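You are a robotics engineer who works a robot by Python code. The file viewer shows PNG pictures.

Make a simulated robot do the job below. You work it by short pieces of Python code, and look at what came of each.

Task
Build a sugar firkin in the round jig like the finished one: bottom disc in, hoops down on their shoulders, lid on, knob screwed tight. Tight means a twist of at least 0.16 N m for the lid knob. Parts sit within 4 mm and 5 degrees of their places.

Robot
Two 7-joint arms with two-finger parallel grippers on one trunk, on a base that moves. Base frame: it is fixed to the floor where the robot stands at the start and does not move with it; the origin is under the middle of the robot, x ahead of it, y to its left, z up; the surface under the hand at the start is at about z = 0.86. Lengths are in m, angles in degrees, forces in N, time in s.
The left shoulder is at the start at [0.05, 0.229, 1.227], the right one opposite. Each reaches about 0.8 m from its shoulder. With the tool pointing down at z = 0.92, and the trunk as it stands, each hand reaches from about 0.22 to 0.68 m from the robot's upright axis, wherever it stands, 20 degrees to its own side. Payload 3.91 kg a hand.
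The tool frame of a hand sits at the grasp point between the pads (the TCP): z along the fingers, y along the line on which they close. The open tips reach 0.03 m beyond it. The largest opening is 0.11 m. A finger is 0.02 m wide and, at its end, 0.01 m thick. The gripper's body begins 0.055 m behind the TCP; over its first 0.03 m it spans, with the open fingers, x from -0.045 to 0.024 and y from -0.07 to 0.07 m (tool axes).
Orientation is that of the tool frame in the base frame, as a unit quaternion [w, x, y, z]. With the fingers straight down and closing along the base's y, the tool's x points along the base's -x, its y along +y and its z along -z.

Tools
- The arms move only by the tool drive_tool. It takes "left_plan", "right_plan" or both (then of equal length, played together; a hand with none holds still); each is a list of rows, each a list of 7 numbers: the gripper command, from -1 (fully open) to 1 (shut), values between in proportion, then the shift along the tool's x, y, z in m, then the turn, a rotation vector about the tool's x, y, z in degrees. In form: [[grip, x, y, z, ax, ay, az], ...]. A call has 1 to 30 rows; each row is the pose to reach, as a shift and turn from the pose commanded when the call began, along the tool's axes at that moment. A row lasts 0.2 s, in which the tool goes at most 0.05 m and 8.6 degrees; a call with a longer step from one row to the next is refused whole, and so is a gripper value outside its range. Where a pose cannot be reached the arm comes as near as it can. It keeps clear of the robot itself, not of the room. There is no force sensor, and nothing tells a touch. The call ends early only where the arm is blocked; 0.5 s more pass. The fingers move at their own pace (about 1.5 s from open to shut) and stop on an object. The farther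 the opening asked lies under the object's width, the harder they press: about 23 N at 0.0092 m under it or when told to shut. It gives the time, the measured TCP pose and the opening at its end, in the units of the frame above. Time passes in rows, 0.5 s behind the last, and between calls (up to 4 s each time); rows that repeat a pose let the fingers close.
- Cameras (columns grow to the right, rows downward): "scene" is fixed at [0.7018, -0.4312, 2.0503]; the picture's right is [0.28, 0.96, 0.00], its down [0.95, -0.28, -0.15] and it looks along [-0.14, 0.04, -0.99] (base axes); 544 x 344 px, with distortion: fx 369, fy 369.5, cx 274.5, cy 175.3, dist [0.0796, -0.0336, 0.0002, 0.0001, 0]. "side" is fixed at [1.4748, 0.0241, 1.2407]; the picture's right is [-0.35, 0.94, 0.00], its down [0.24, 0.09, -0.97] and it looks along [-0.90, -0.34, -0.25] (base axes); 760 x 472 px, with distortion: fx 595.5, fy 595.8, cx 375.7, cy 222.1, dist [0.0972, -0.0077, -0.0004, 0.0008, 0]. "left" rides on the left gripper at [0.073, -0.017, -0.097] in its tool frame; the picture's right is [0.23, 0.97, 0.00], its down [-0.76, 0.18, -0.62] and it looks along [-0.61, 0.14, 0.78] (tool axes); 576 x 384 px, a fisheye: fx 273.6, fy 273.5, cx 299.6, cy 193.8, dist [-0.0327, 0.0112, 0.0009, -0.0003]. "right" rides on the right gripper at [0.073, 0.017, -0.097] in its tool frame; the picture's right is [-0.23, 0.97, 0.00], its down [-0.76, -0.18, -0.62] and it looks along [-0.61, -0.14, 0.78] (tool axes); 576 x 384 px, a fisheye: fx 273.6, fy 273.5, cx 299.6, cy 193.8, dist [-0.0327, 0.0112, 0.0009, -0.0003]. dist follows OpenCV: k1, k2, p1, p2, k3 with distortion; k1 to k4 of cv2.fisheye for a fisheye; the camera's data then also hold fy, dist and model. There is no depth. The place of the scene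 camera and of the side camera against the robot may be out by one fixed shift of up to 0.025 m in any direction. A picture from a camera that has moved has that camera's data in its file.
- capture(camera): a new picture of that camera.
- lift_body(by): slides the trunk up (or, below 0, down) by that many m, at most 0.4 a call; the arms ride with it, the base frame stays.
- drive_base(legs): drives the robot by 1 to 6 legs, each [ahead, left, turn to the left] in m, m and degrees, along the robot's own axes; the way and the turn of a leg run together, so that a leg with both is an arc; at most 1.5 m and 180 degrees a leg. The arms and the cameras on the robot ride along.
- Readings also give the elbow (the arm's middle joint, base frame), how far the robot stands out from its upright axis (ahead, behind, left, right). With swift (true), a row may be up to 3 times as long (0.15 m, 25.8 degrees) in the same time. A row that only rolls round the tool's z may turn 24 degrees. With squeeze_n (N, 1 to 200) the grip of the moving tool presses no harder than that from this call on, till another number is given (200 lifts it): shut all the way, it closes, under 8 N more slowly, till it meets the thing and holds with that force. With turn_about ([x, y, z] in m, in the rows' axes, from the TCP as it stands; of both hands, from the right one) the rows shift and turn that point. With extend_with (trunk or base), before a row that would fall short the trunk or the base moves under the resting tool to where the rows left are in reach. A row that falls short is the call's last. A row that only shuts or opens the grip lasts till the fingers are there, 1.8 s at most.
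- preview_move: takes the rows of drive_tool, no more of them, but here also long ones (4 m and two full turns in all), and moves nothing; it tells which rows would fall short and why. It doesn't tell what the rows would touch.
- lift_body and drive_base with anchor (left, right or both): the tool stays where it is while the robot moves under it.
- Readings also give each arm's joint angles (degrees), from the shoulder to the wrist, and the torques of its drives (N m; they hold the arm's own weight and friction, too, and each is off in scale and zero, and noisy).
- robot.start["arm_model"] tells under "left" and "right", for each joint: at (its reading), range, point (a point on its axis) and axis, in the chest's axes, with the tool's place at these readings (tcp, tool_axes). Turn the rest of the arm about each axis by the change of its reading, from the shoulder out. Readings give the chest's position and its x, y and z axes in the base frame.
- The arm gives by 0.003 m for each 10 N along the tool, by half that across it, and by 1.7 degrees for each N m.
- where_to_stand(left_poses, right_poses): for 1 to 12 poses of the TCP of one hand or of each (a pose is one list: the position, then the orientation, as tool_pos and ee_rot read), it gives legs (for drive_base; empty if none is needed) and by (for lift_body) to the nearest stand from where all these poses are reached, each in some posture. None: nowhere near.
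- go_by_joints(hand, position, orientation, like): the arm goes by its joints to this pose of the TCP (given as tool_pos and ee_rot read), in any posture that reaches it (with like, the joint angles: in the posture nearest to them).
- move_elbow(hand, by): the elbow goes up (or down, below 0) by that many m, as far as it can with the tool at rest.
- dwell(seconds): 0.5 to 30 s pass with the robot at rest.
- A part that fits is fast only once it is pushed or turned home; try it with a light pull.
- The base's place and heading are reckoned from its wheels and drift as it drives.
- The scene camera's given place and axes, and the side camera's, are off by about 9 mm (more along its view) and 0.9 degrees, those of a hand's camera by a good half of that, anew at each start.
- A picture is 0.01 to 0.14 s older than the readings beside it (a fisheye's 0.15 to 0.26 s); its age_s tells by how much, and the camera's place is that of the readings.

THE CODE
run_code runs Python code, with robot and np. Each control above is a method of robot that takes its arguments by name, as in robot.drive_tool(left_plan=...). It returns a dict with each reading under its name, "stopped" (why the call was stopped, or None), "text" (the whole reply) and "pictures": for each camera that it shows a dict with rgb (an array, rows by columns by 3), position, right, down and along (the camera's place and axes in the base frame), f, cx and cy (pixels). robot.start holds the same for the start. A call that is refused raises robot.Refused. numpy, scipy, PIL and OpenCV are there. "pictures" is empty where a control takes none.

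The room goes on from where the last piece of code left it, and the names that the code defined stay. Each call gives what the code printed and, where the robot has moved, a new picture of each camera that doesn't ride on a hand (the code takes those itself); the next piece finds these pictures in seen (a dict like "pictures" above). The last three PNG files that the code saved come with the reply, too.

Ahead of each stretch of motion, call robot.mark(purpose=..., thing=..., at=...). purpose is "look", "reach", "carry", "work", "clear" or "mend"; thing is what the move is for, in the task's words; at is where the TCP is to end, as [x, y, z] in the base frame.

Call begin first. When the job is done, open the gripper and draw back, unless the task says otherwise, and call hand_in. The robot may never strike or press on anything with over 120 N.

Request:
begin()

```text
The code runs in /workdir/runs/start0.
time_s: 0.0
left_tool_pos: [0.4169, -0.0006, 1.1906]
left_ee_rot: [0.0, -0.001, 1.0, 0.0]
left_width: 0.1099
left_joint angles: [115.6, 14.2, -93.5, 90.2, -65.2, 92.8, -104.1]
left_joint torques: [12.73, 1.15, 5.79, -2.44, 0.11, 0.06, -0.07]
left_elbow: [0.3259, 0.2863, 1.3584]
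right_tool_pos: [0.2879, -0.3618, 1.1682]
right_ee_rot: [0.0, 0.0, 1.0, 0.0]
right_width: 0.11
right_joint angles: [53.0, 86.1, -22.4, 128.3, -71.8, 115.2, -135.1]
right_joint torques: [5.51, 6.51, 5.99, -1.18, 0.0, 0.03, -0.01]
right_elbow: [0.084, -0.5364, 1.2226]
trunk travel left (down, up): [-0.447, 0.056]
robot x, y, heading: [0.0019, 0.0023, 0.0]
stands out: [0.462, 0.295, 0.342, 0.602]
chest position: [0.0009, -0.0004, 1.2265]
chest axes: [[1.0, 0.0, 0.0], [0.0, 1.0, 0.0], [0.0, 0.0, 1.0]]
at 0 s; pictures: scene, side
```

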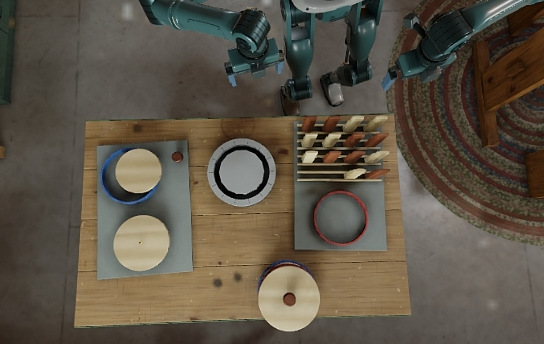

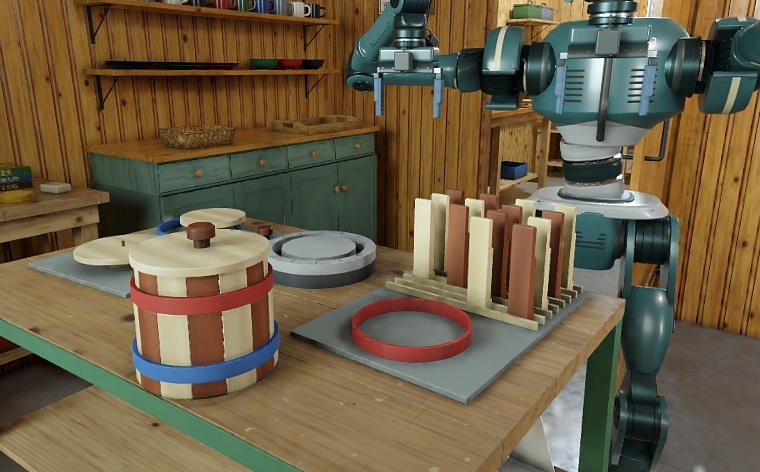

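```python
from PIL import Image
import cv2, json
print(robot.start.keys())
print(robot.start['arm_model'])
def save(p,name,box=None,s=1):
    im=Image.fromarray(p['rgb'] if isinstance(p,dict) else p)
    if box: im=im.crop(box)
    if s!=1: im=im.resize((int(im.width*s),int(im.height*s)),Image.LANCZOS)
    im.save(name)
P=robot.start['pictures']
for k,v in P.items(): print(k,{a:b for a,b in v.items() if a!='rgb'})
save(P['scene'],'a.png',(60,90,430,344),4)
save(P['side'],'b.png',(0,160,640,420),2.5)
L=robot.capture(camera='left');R=robot.capture(camera='right')
print(L.keys())
l=L['pictures']['left'];r=R['pictures']['right']
print({a:b for a,b in l.items() if a!='rgb'})
save(np.vstack([l['rgb'],r['rgb']]),'c.png',s=2)
```

```text
dict_keys(['stopped', 'text', 'time_s', 'left_tool_pos', 'left_ee_rot', 'left_width', 'left_joint angles', 'left_joint torques', 'left_elbow', 'right_tool_pos', 'right_ee_rot', 'right_width', 'right_joint angles', 'right_joint torques', 'right_elbow', 'trunk travel left (down, up)', 'robot x, y, heading', 'stands out', 'chest position', 'chest axes', 'pictures', 'arm_model'])
{'left': {'at': [115.62, 14.23, -93.48, 90.2, -65.2, 92.82, -104.07], 'range': [[-66.0, 170.0], [-23.0, 147.0], [-147.0, 147.0], [2.0, 144.0], [-164.0, 164.0], [-115.0, 115.0], [-172.0, 172.0]], 'point': [[0.05, 0.1646, 0.0], [0.05, 0.229, 0.0], [0.1313, 0.2519, 0.039], [0.3259, 0.2858, 0.1309], [0.3669, 0.1977, 0.1441], [0.4167, 0.0002, 0.1543], [0.4167, 0.0001, 0.0993]], 'axis': [[0.0, -1.0, 0.0], [-0.4323, 0.0, 0.9017], [-0.8741, -0.2458, -0.4191], [0.4181, 0.0588, -0.9065], [-0.2443, 0.9684, -0.0499], [0.9696, 0.2447, 0.0004], [-0.0005, 0.0006, 1.0]], 'slides': [False, False, False, False, False, False, False], 'tcp': [0.4168, 0.0001, -0.0357], 'tool_axes': [[-1.0, -0.0017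, -0.0005], [-0.0017, 1.0, -0.0006], [0.0005, -0.0006, -1.0]]}, 'right': {'at': [53.02, 86.06, -22.44, 128.31, -71.76, 115.16, -135.08], 'range': [[-66.0, 170.0], [-23.0, 147.0], [-147.0, 147.0], [2.0, 144.0], [-164.0, 164.0], [-115.0, 115.0], [-172.0, 172.0]], 'point': [[0.05, -0.1646, 0.0], [0.05, -0.229, 0.0], [0.0551, -0.3218, -0.0038], [0.0842, -0.5377, -0.0026], [0.1573, -0.4917, 0.0439], [0.2881, -0.3614, 0.1306], [0.2881, -0.3614, 0.0756]], 'axis': [[0.0, -1.0, 0.0], [-0.6016, 0.0, -0.7988], [0.0549, -0.9976, -0.0414], [-0.507, -0.0635, 0.8596], [0.641, 0.639, 0.4253], [-0.706, 0.7082, 0.0], [0.0, 0.0001, -1.0]], 'slides': [False, False, False, False, False, False, False], 'tcp': [0.2881, -0.3614, -0.0594], 'tool_axes': [[-1.0, 0.0001, 0.0], [0.0001, 1.0, 0.0001], [0.0, 0.0001, -1.0]]}}
scene {'position': array([ 0.7018, -0.4312,  2.0503]), 'right': array([0.2822, 0.9593, 0.    ]), 'down': array([ 0.9486, -0.2791, -0.1489]), 'along': array([-0.1429,  0.042 , -0.9888]), 'f': 369.0, 'cx': 274.5, 'cy': 175.3, 'fy': 369.5, 'dist': array([ 0.0796, -0.0336,  0.0002,  0.0001,  0.    ]), 'model': 'radial', 'age_s': 0.114}
right {'position': array([ 0.2145, -0.3451,  1.2634]), 'right': array([2.283e-01, 9.736e-01, 7.000e-04]), 'down': array([ 0.7616, -0.1791,  0.6229]), 'along': array([ 0.6065, -0.1417, -0.7824]), 'f': 273.6, 'cx': 299.6, 'cy': 193.8, 'fy': 273.5, 'dist': array([-0.0327,  0.0112,  0.0009, -0.0003]), 'model': 'fisheye', 'age_s': 0.16}
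left {'position': array([ 0.3446, -0.0158,  1.2874]), 'right': array([-2.276e-01,  9.738e-01, -5.000e-04]), 'down': array([0.7618, 0.1784, 0.6228]), 'along': array([ 0.6065,  0.1413, -0.7824]), 'f': 273.6, 'cx': 299.6, 'cy': 193.8, 'fy': 273.5, 'dist': array([-0.0327,  0.0112,  0.0009, -0.0003]), 'model': 'fisheye', 'age_s': 0.184}
side {'position': array([1.4748, 0.0241, 1.2407]), 'right': array([-0.3538,  0.9353,  0.    ]), 'down': array([ 0.2369,  0.0896, -0.9674]), 'along': array([-0.9048, -0.3423, -0.2532]), 'f': 595.5, 'cx': 375.7, 'cy': 222.1, 'fy': 595.8, 'dist': array([ 0.0972, -0.0077, -0.0004,  0.0008,  0.    ]), 'model': 'radial', 'age_s': 0.084}
dict_keys(['stopped', 'text', 'taken', 'pictures'])
{'position': array([ 0.3446, -0.0158,  1.2874]), 'right': array([-2.276e-01,  9.738e-01, -5.000e-04]), 'down': array([0.7618, 0.1784, 0.6228]), 'along': array([ 0.6065,  0.1413, -0.7824]), 'f': 273.6, 'cx': 299.6, 'cy': 193.8, 'fy': 273.5, 'dist': array([-0.0327,  0.0112,  0.0009, -0.0003]), 'model': 'fisheye', 'age_s': 0.184}
at 0 s; pictures: a.png, b.png, c.png
```

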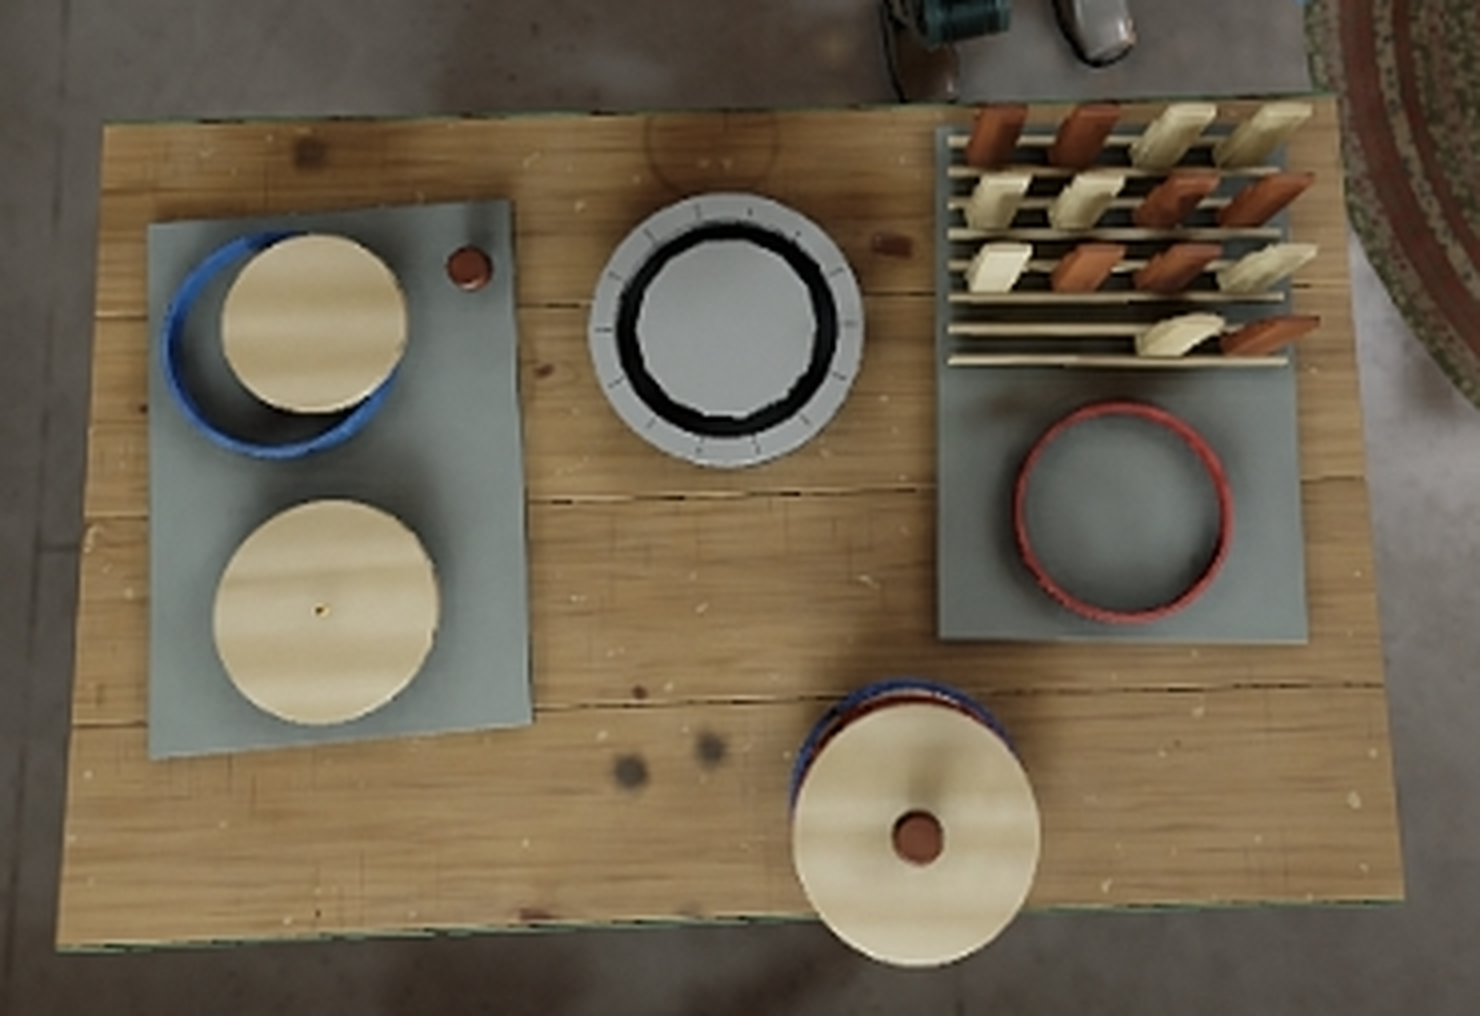

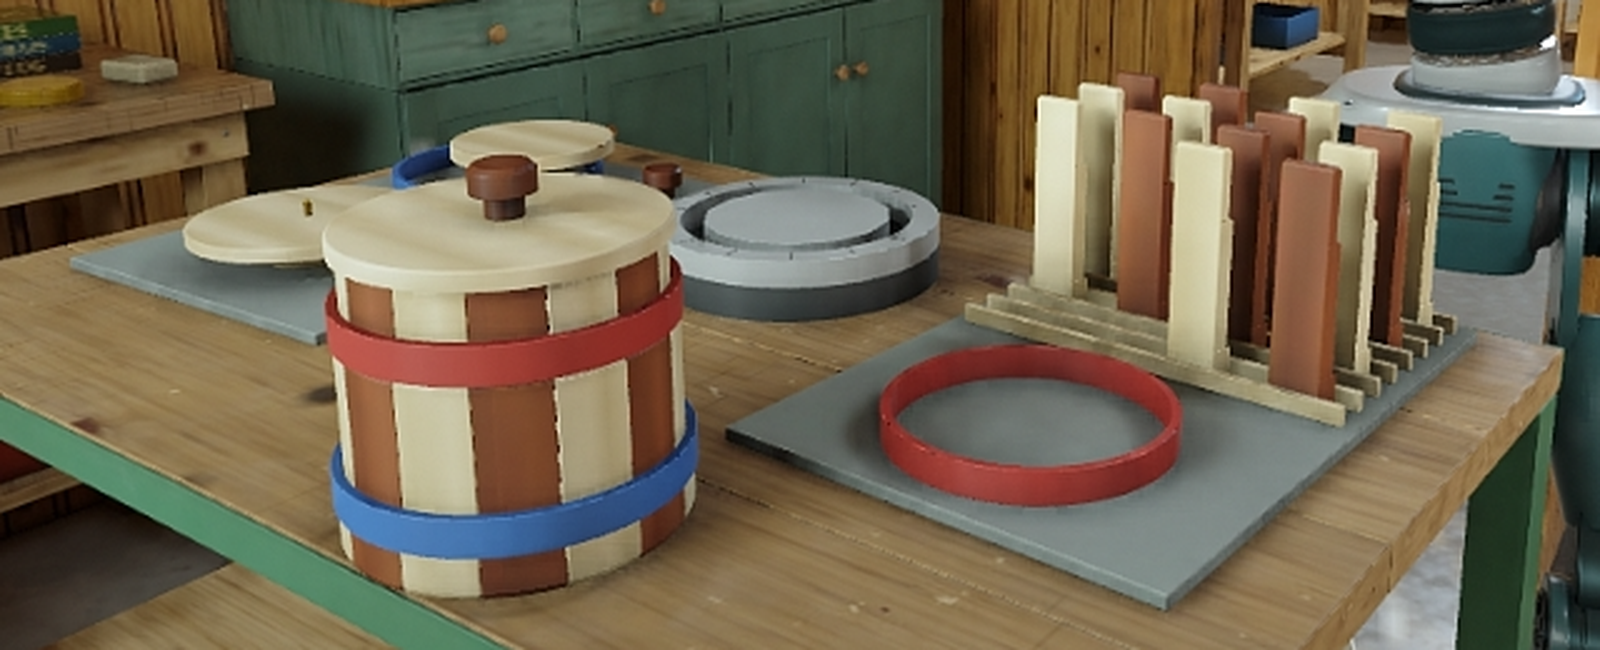

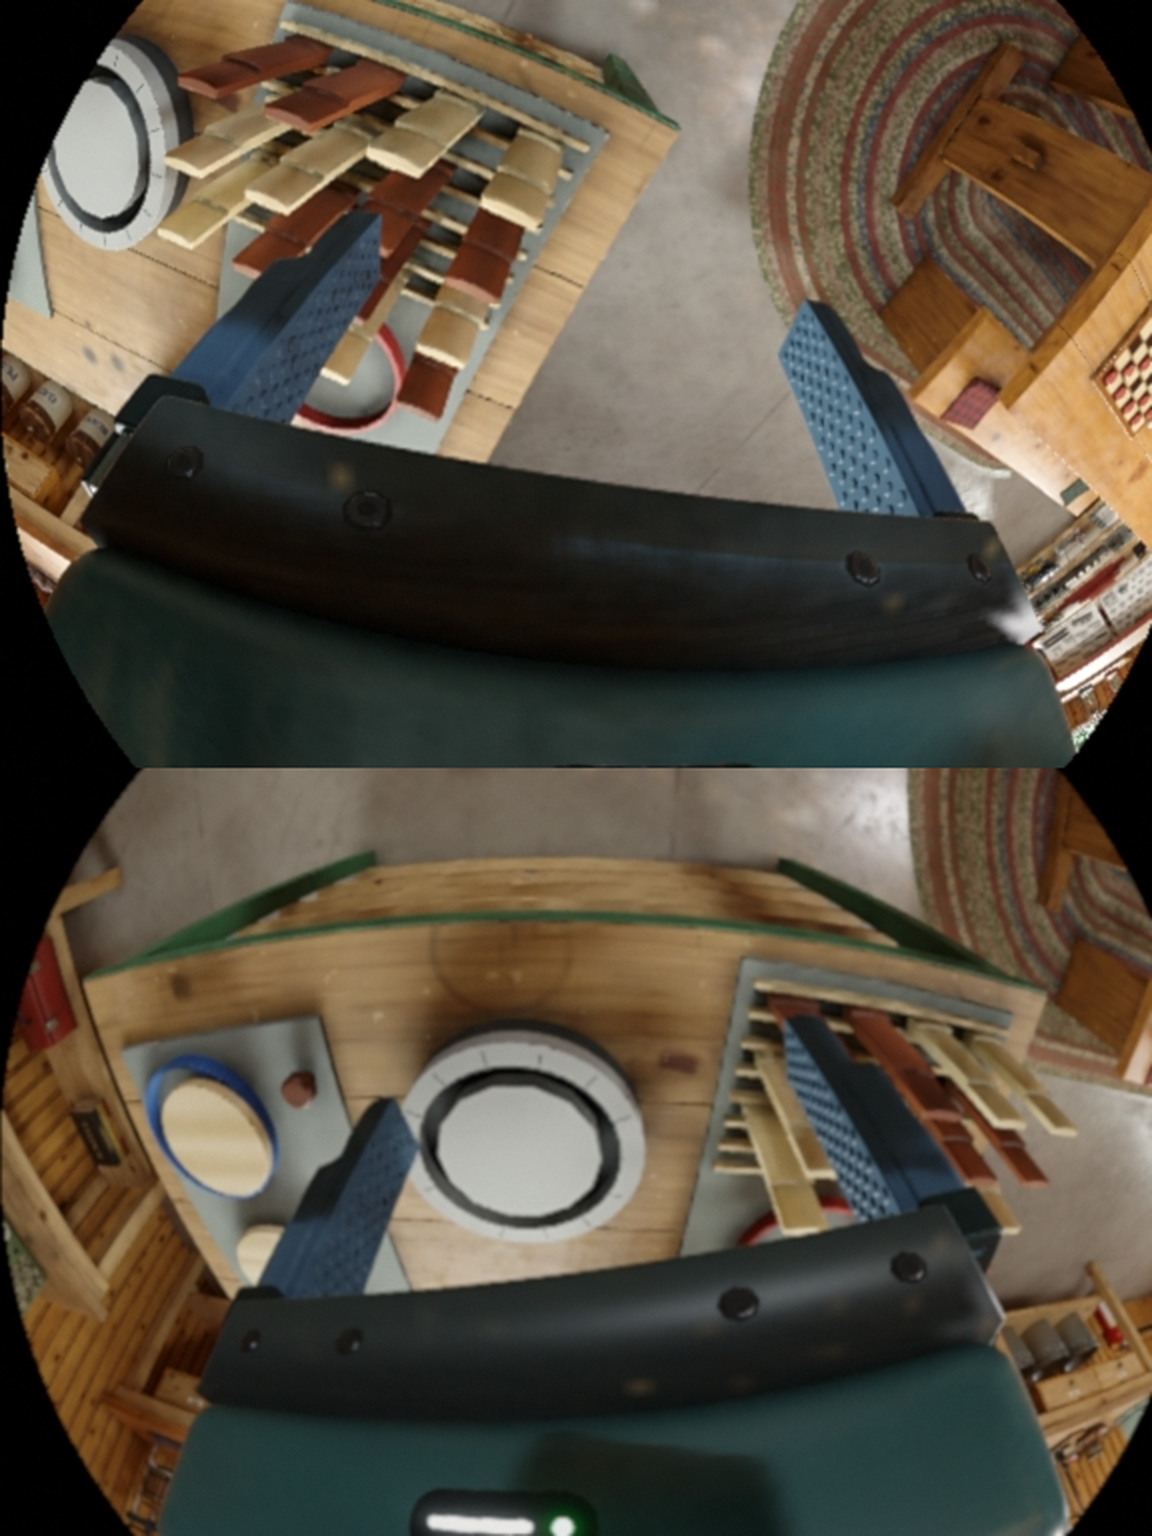

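```python
from scipy.spatial.transform import Rotation as Rot
from scipy.optimize import least_squares
np.set_printoptions(precision=4,suppress=True,linewidth=150)
def Kof(c): return np.array([[c['f'],0,c['cx']],[0,c['fy'],c['cy']],[0,0,1.]])
def Rof(c):
    M=np.array([c['right'],c['down'],c['along']]).T
    U,S,V=np.linalg.svd(M);return U@V
def rays(c,uv):
    uv=np.array(uv,float).reshape(-1,1,2)
    if c['model']=='fisheye': n=cv2.fisheye.undistortPoints(uv,Kof(c),np.array(c['dist']))
    else: n=cv2.undistortPoints(uv,Kof(c),np.array(c['dist']))
    n=n.reshape(-1,2);d=np.c_[n,np.ones(len(n))]@Rof(c).T
    return d/np.linalg.norm(d,axis=1)[:,None]
def onz(c,uv,z):
    d=rays(c,uv);t=(z-c['position'][2])/d[:,2];return c['position']+d*t[:,None]
def proj(c,X):
    X=np.array(X,float).reshape(-1,3);Y=(X-c['position'])@Rof(c)
    if c['model']=='fisheye':
        r=np.hypot(Y[:,0],Y[:,1])+1e-12;th=np.arctan2(r,Y[:,2]);k=c['dist']
        td=th*(1+k[0]*th**2+k[1]*th**4+k[2]*th**6+k[3]*th**8)
        return np.c_[c['f']*td*Y[:,0]/r+c['cx'],c['fy']*td*Y[:,1]/r+c['cy']]
    x=Y[:,0]/Y[:,2];y=Y[:,1]/Y[:,2];r2=x*x+y*y;k1,k2,p1,p2,k3=c['dist']
    q=1+k1*r2+k2*r2**2+k3*r2**3
    xd=x*q+2*p1*x*y+p2*(r2+2*x*x);yd=y*q+p1*(r2+2*y*y)+2*p2*x*y
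    return np.c_[c['f']*xd+c['cx'],c['fy']*yd+c['cy']]
def tri(obs):
    A=np.zeros((3,3));b=np.zeros(3)
    for c,uv in obs:
        d=rays(c,uv)[0];M=np.eye(3)-np.outer(d,d);A+=M;b+=M@c['position']
    X=np.linalg.solve(A,b);return X,[np.round(proj(c,X)[0]-uv,1) for c,uv in obs]
from PIL import ImageDraw
def zoom(c,box,s,name,pts=None,lines=None,grid=10,gam=1):
    a=c['rgb'] if isinstance(c,dict) else c
    if gam!=1: a=(255*(a/255.)**gam).astype(np.uint8)
    im=Image.fromarray(a).crop(box);im=im.resize((im.width*s,im.height*s),Image.BICUBIC)
    d=ImageDraw.Draw(im)
    T=lambda p:((p[0]-box[0]+.5)*s,(p[1]-box[1]+.5)*s)
    if grid:
        for u in range((box[0]//grid+1)*grid,box[2],grid):
            x=T((u,0))[0];d.line([x,0,x,8],fill='yellow');d.text((x+2,8),str(u),fill='yellow')
        for v in range((box[1]//grid+1)*grid,box[3],grid):
            y=T((0,v))[1];d.line([0,y,8,y],fill='yellow');d.text((10,y-5),str(v),fill='yellow')
    if pts is not None:
        for p in pts:
            x,y=T(p);d.ellipse([x-2,y-2,x+2,y+2],fill='lime')
    if lines is not None:
        for ln in lines: d.line([T(p) for p in ln],fill='cyan',width=1)
    if name: im.save(name)
    return im
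def avg(cam,n=6):
    cs=[robot.capture(camera=cam)['pictures'][cam] for i in range(n)]
    c=dict(cs[-1]);c['rgb']=np.mean([x['rgb'] for x in cs],0).round().astype(np.uint8);return c
S0=avg('scene');D0=avg('side');L0=avg('left');R0=avg('right')
zoom(D0,(380,175,600,345),7,'a.png')
zoom(L0,(60,0,320,230),6,'b.png')
zoom(D0,(60,190,390,410),5,'c.png')
```

```text
at 0 s; pictures: a.png, b.png, c.png
```

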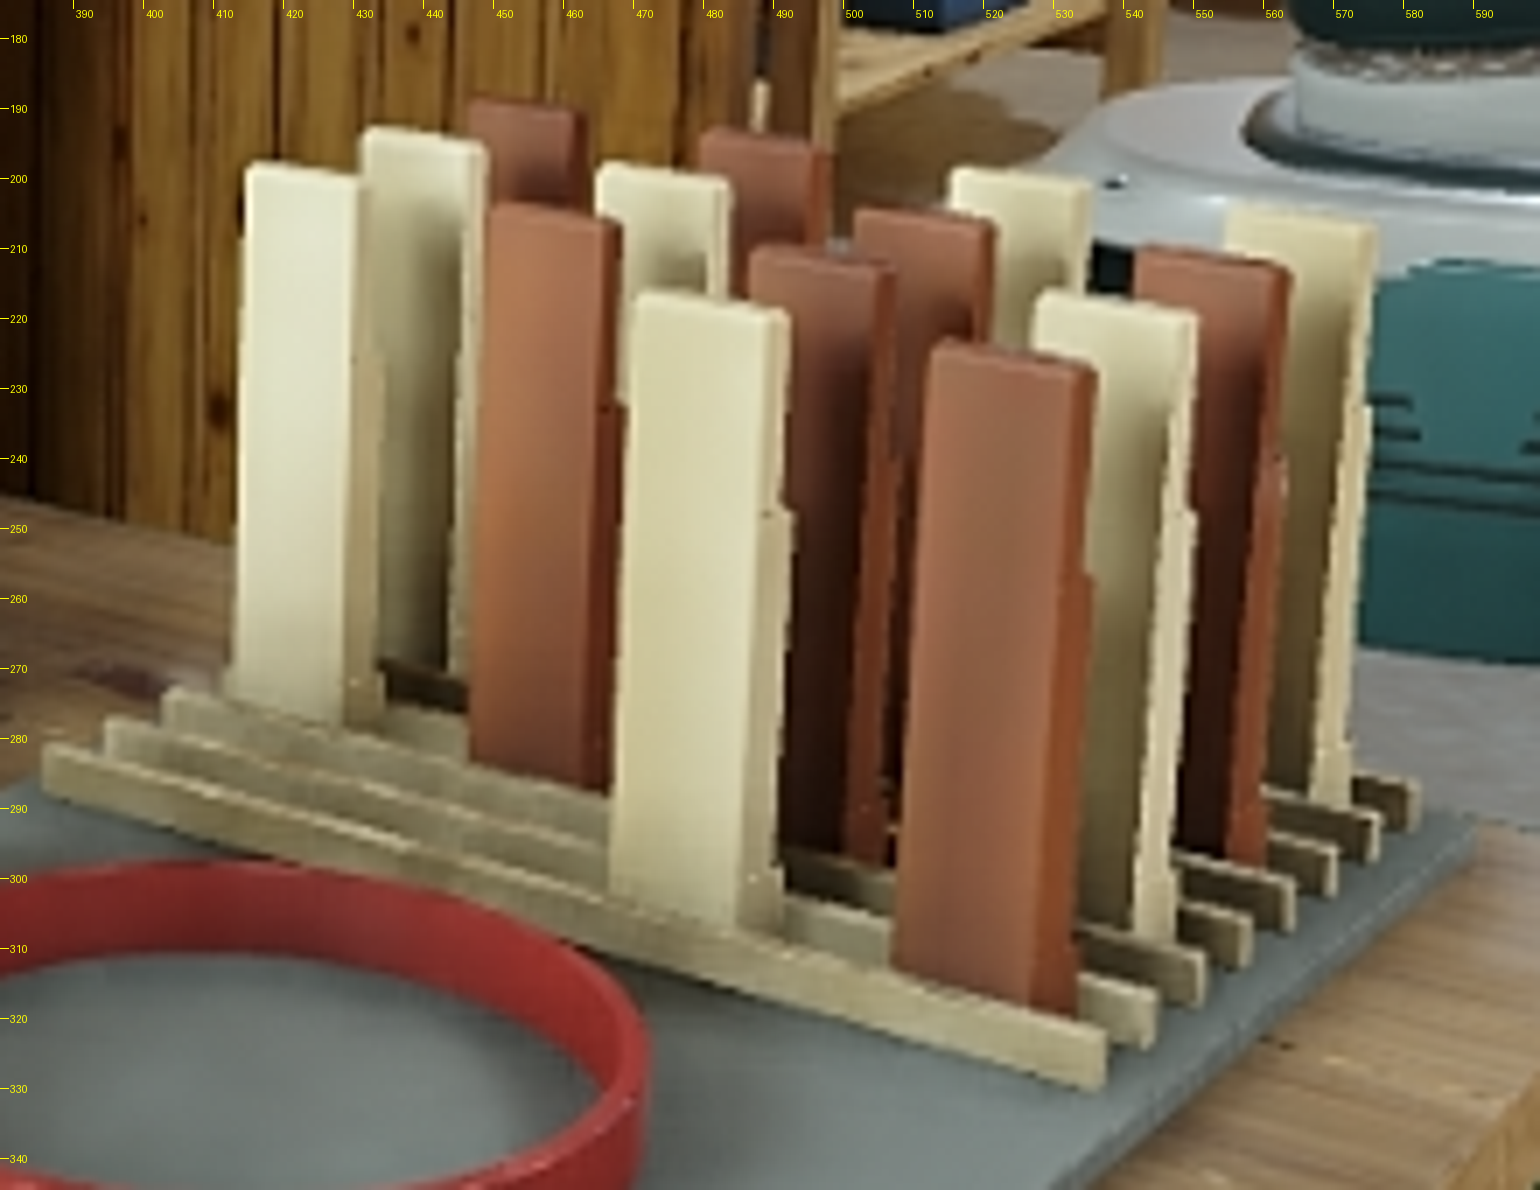

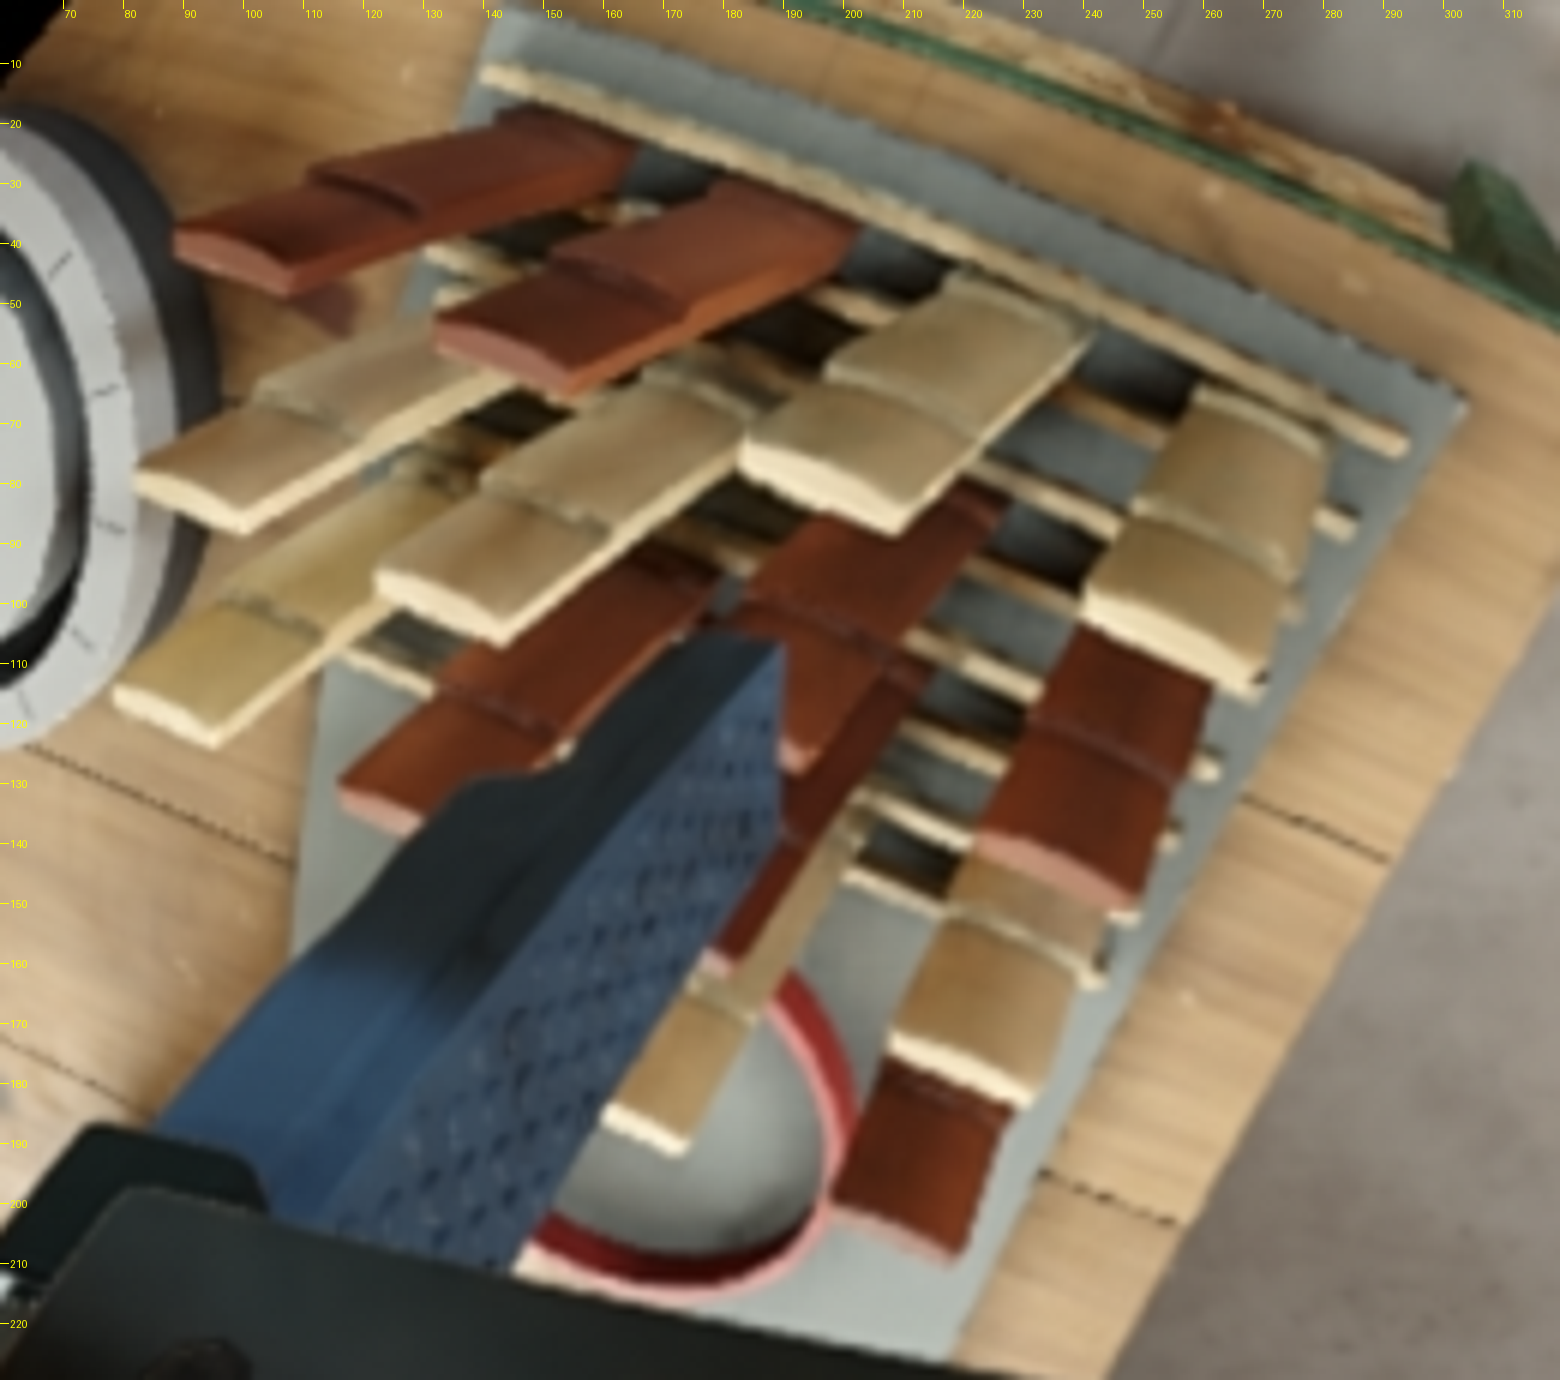

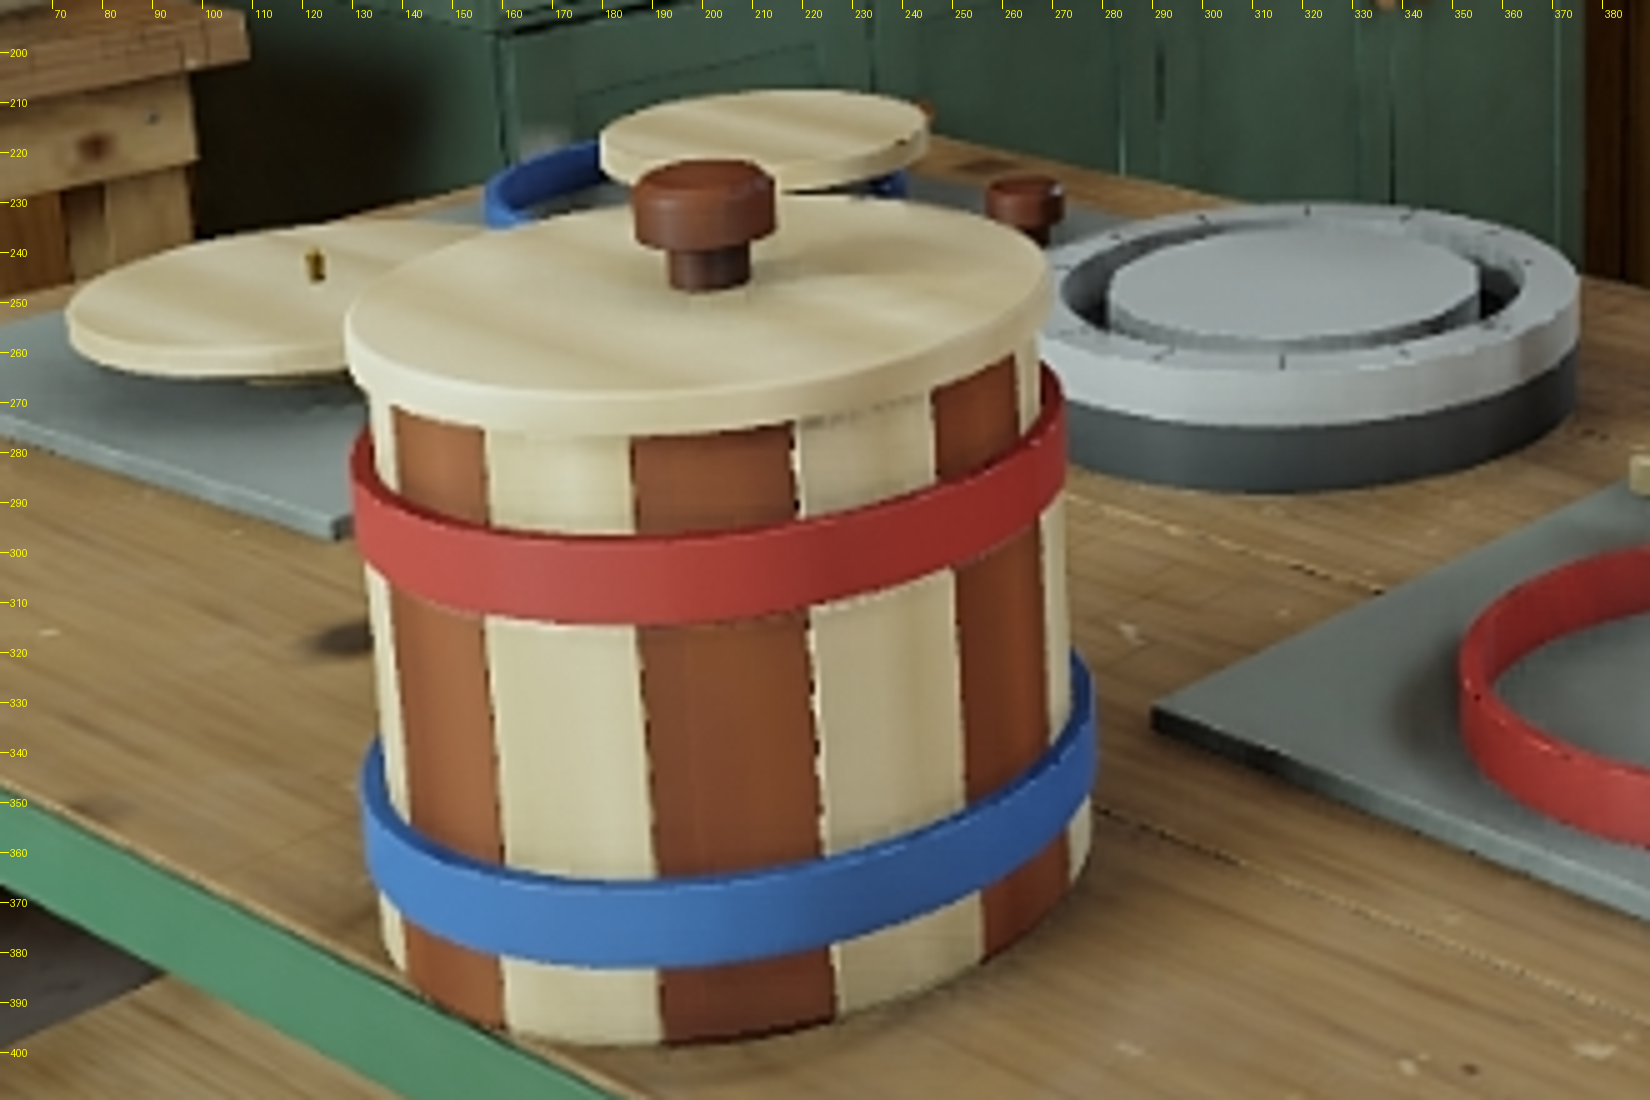

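```python
zoom(R0,(190,120,340,250),10,'a.png')
zoom(S0,(195,128,290,215),16,'b.png')
zoom(S0,(285,105,400,255),10,'c.png')
```

```text
at 0 s; pictures: a.png, b.png, c.png
```

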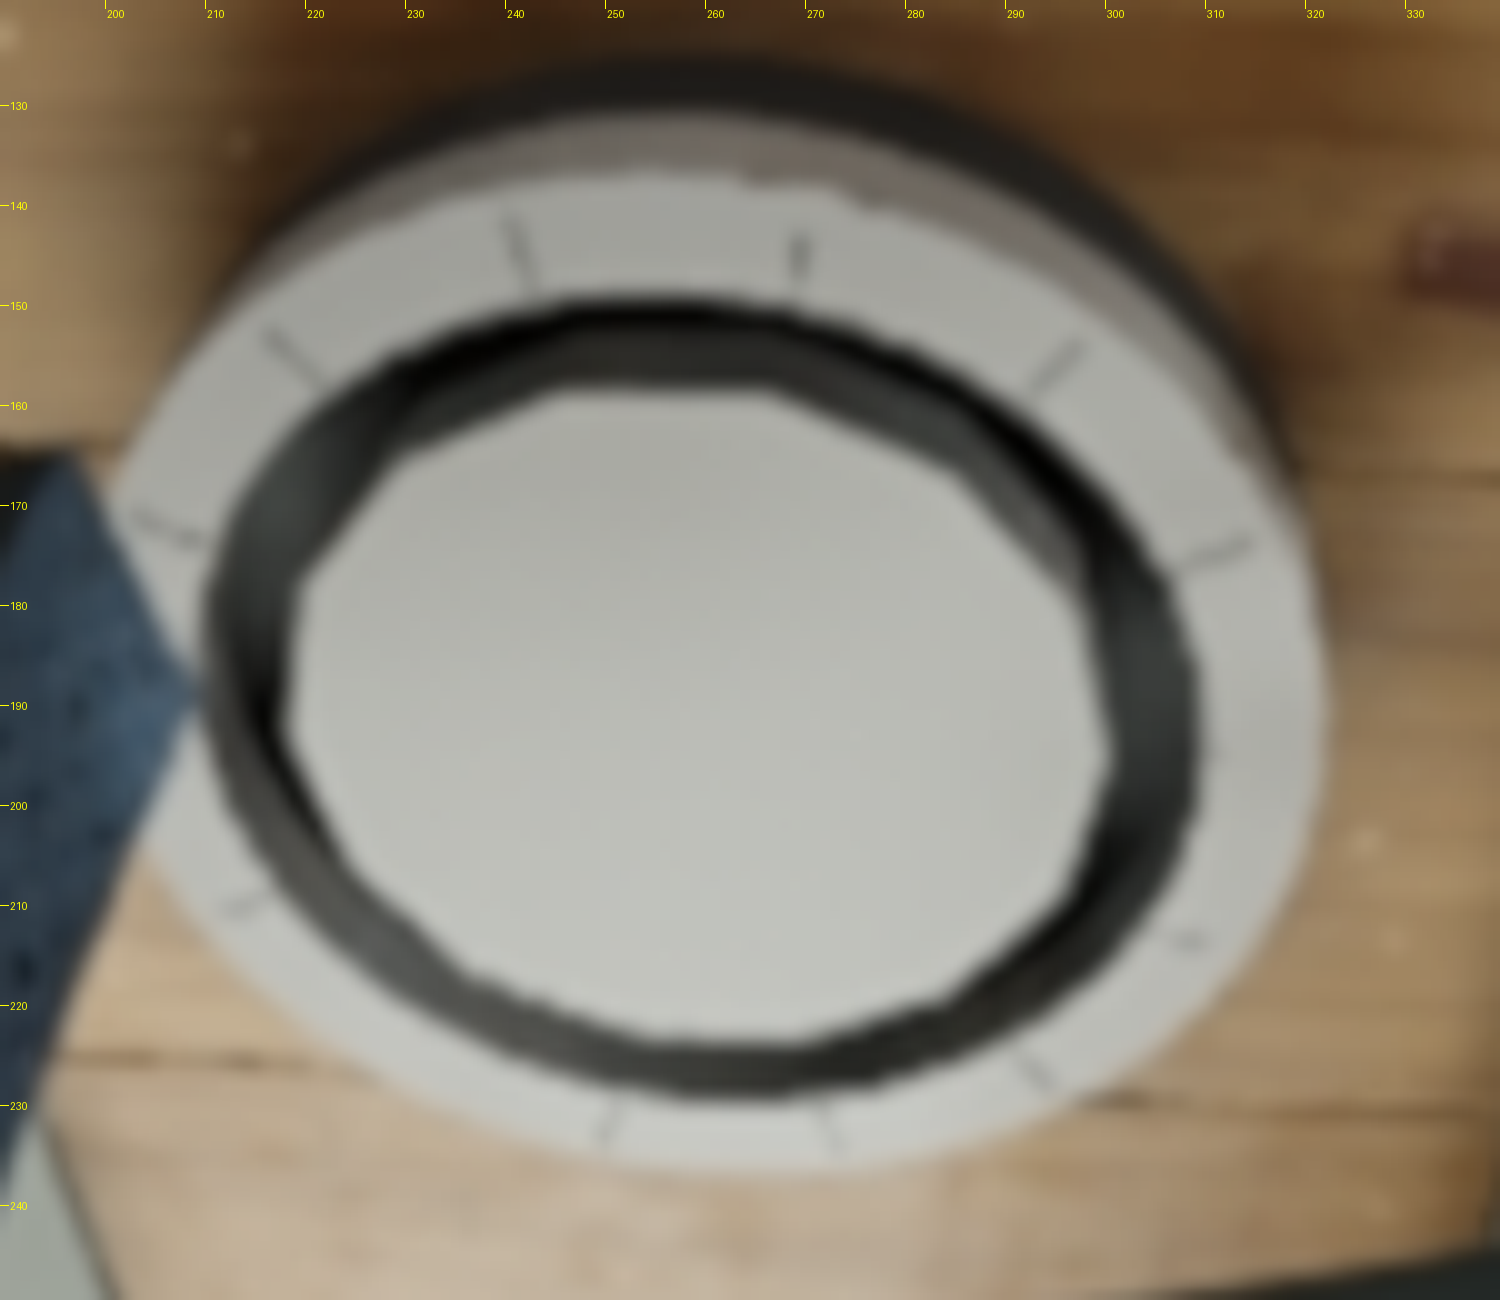

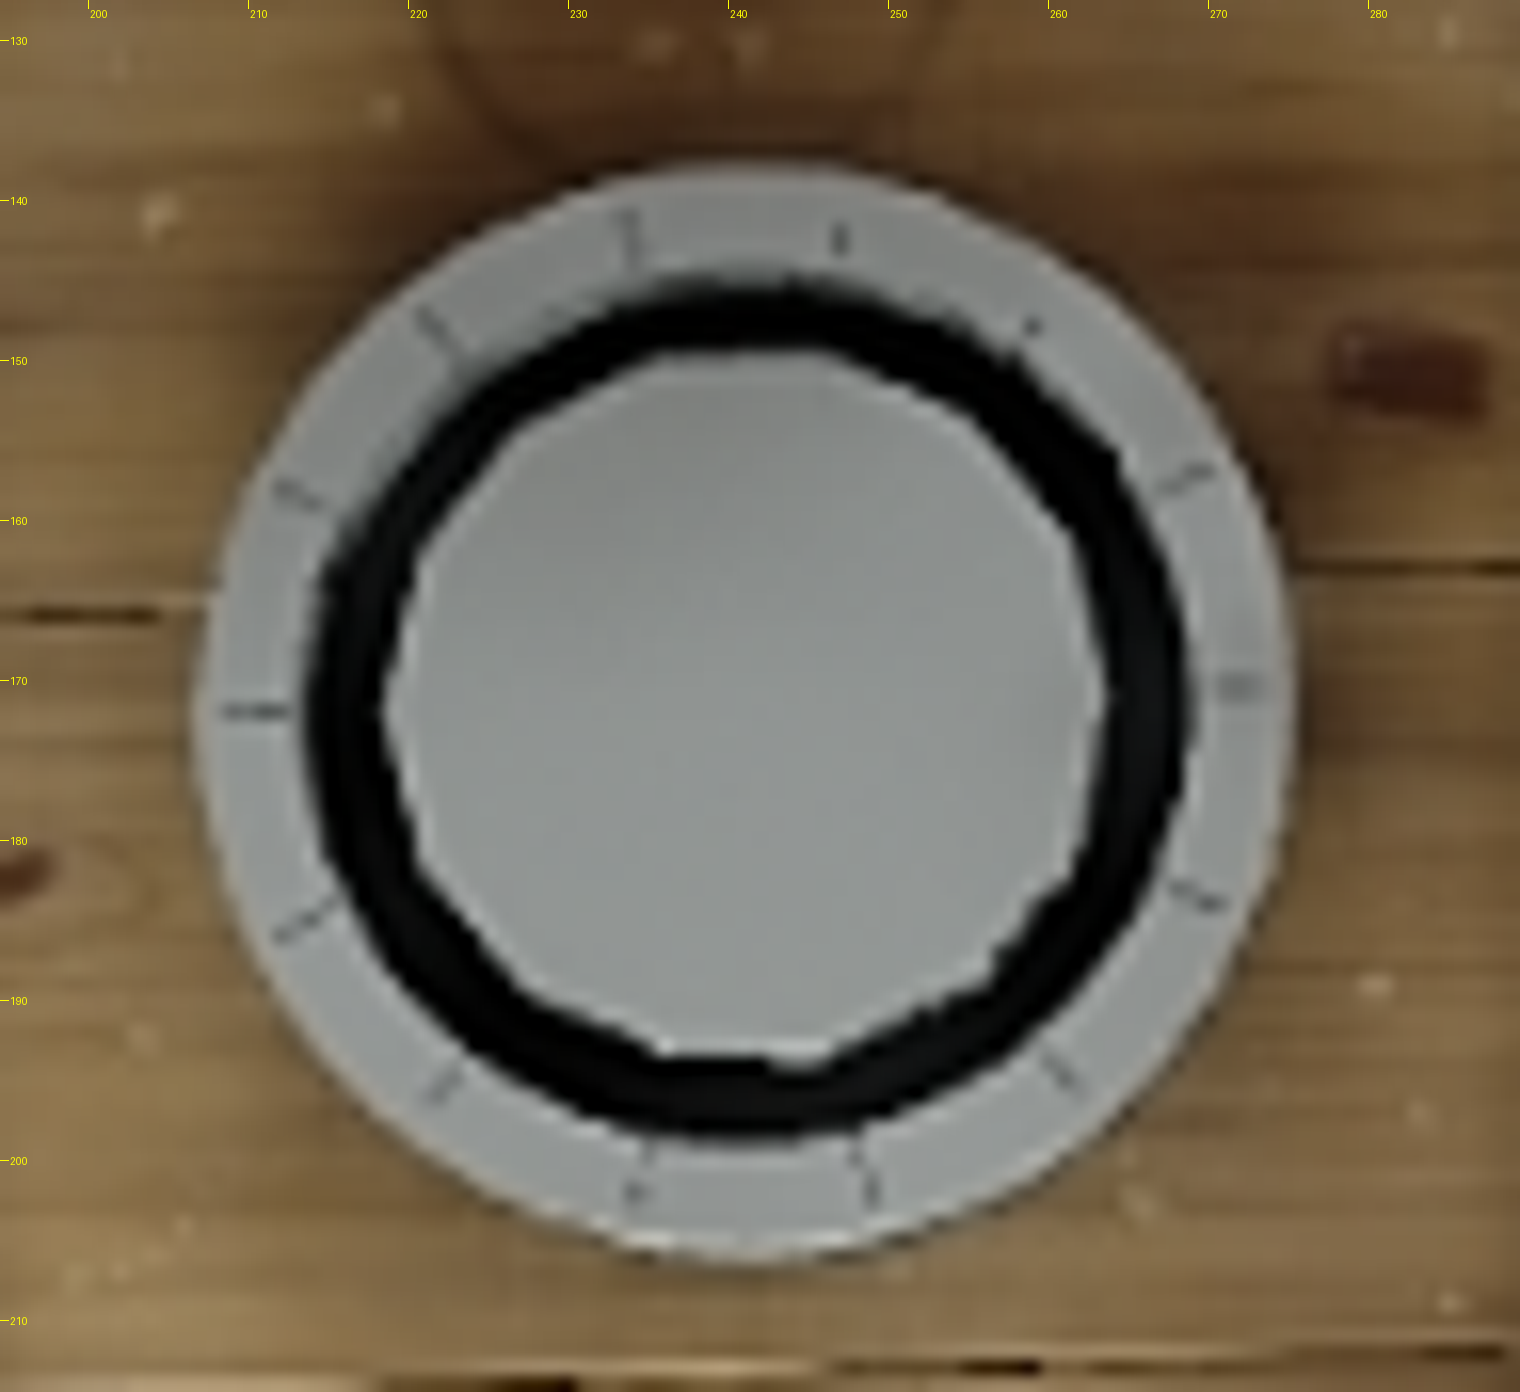

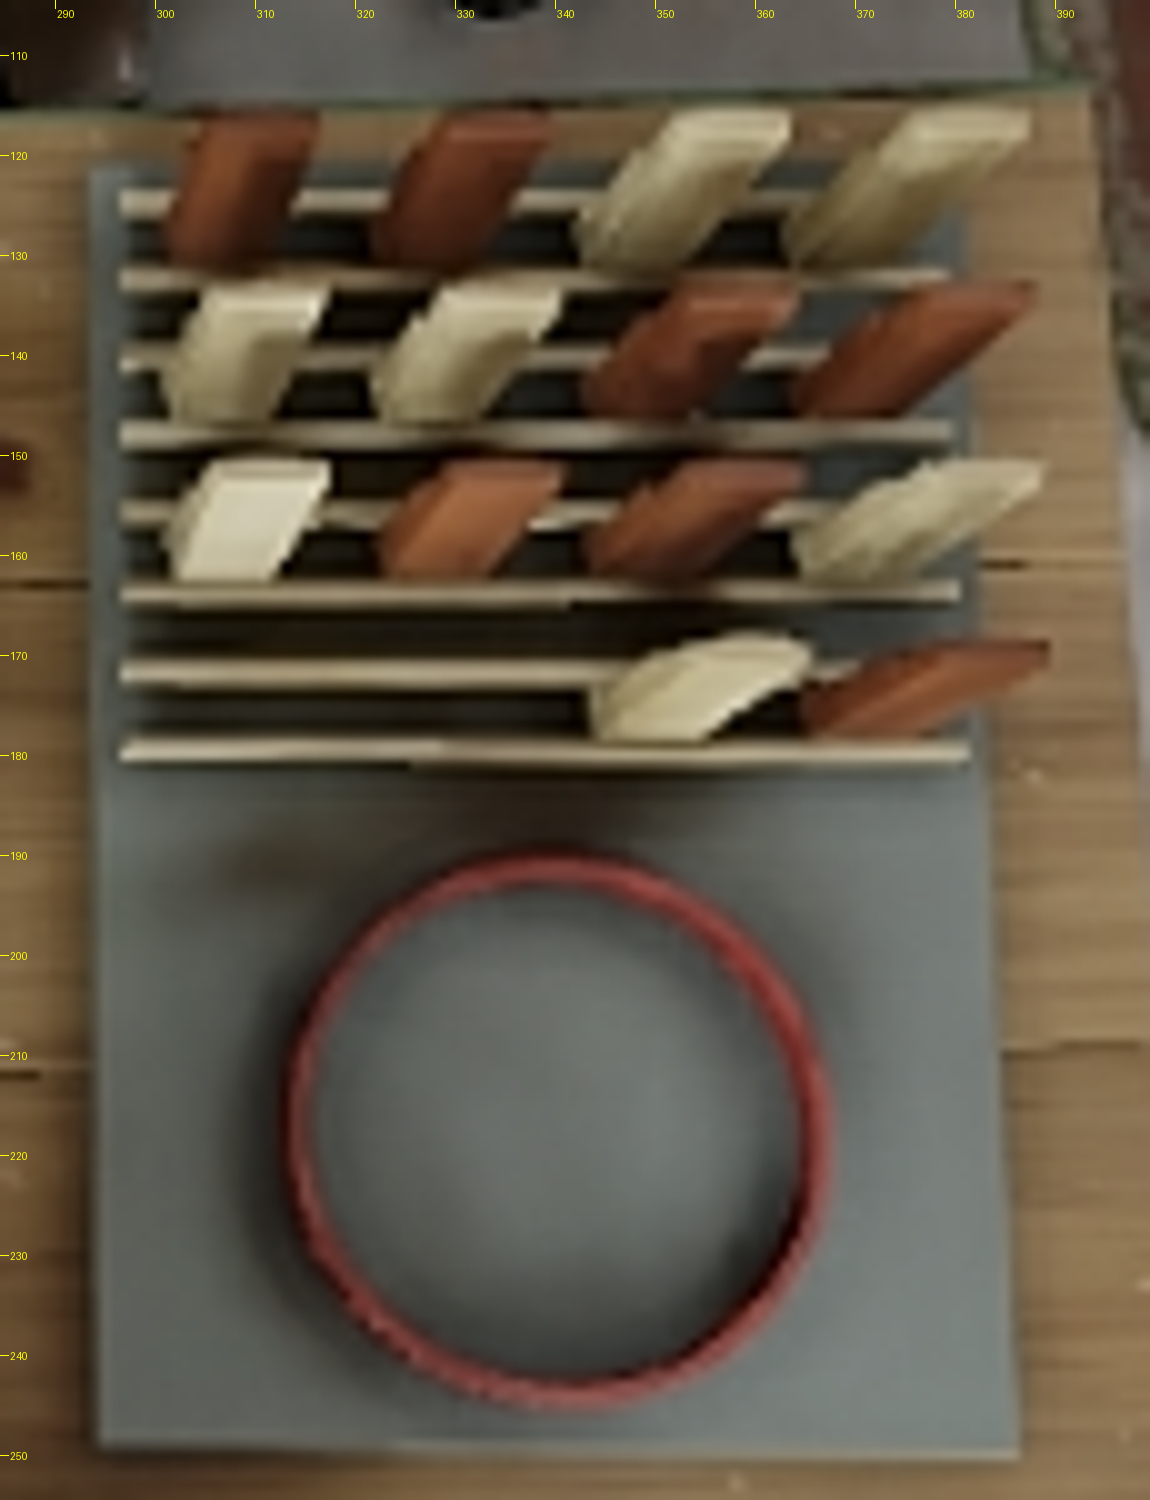

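```python
zoom(R0,(40,100,220,270),8,'a.png')
zoom(S0,(85,130,205,285),9,'b.png')
zoom(D0,(20,195,290,305),6,'c.png')
```

```text
at 0 s; pictures: a.png, b.png, c.png
```

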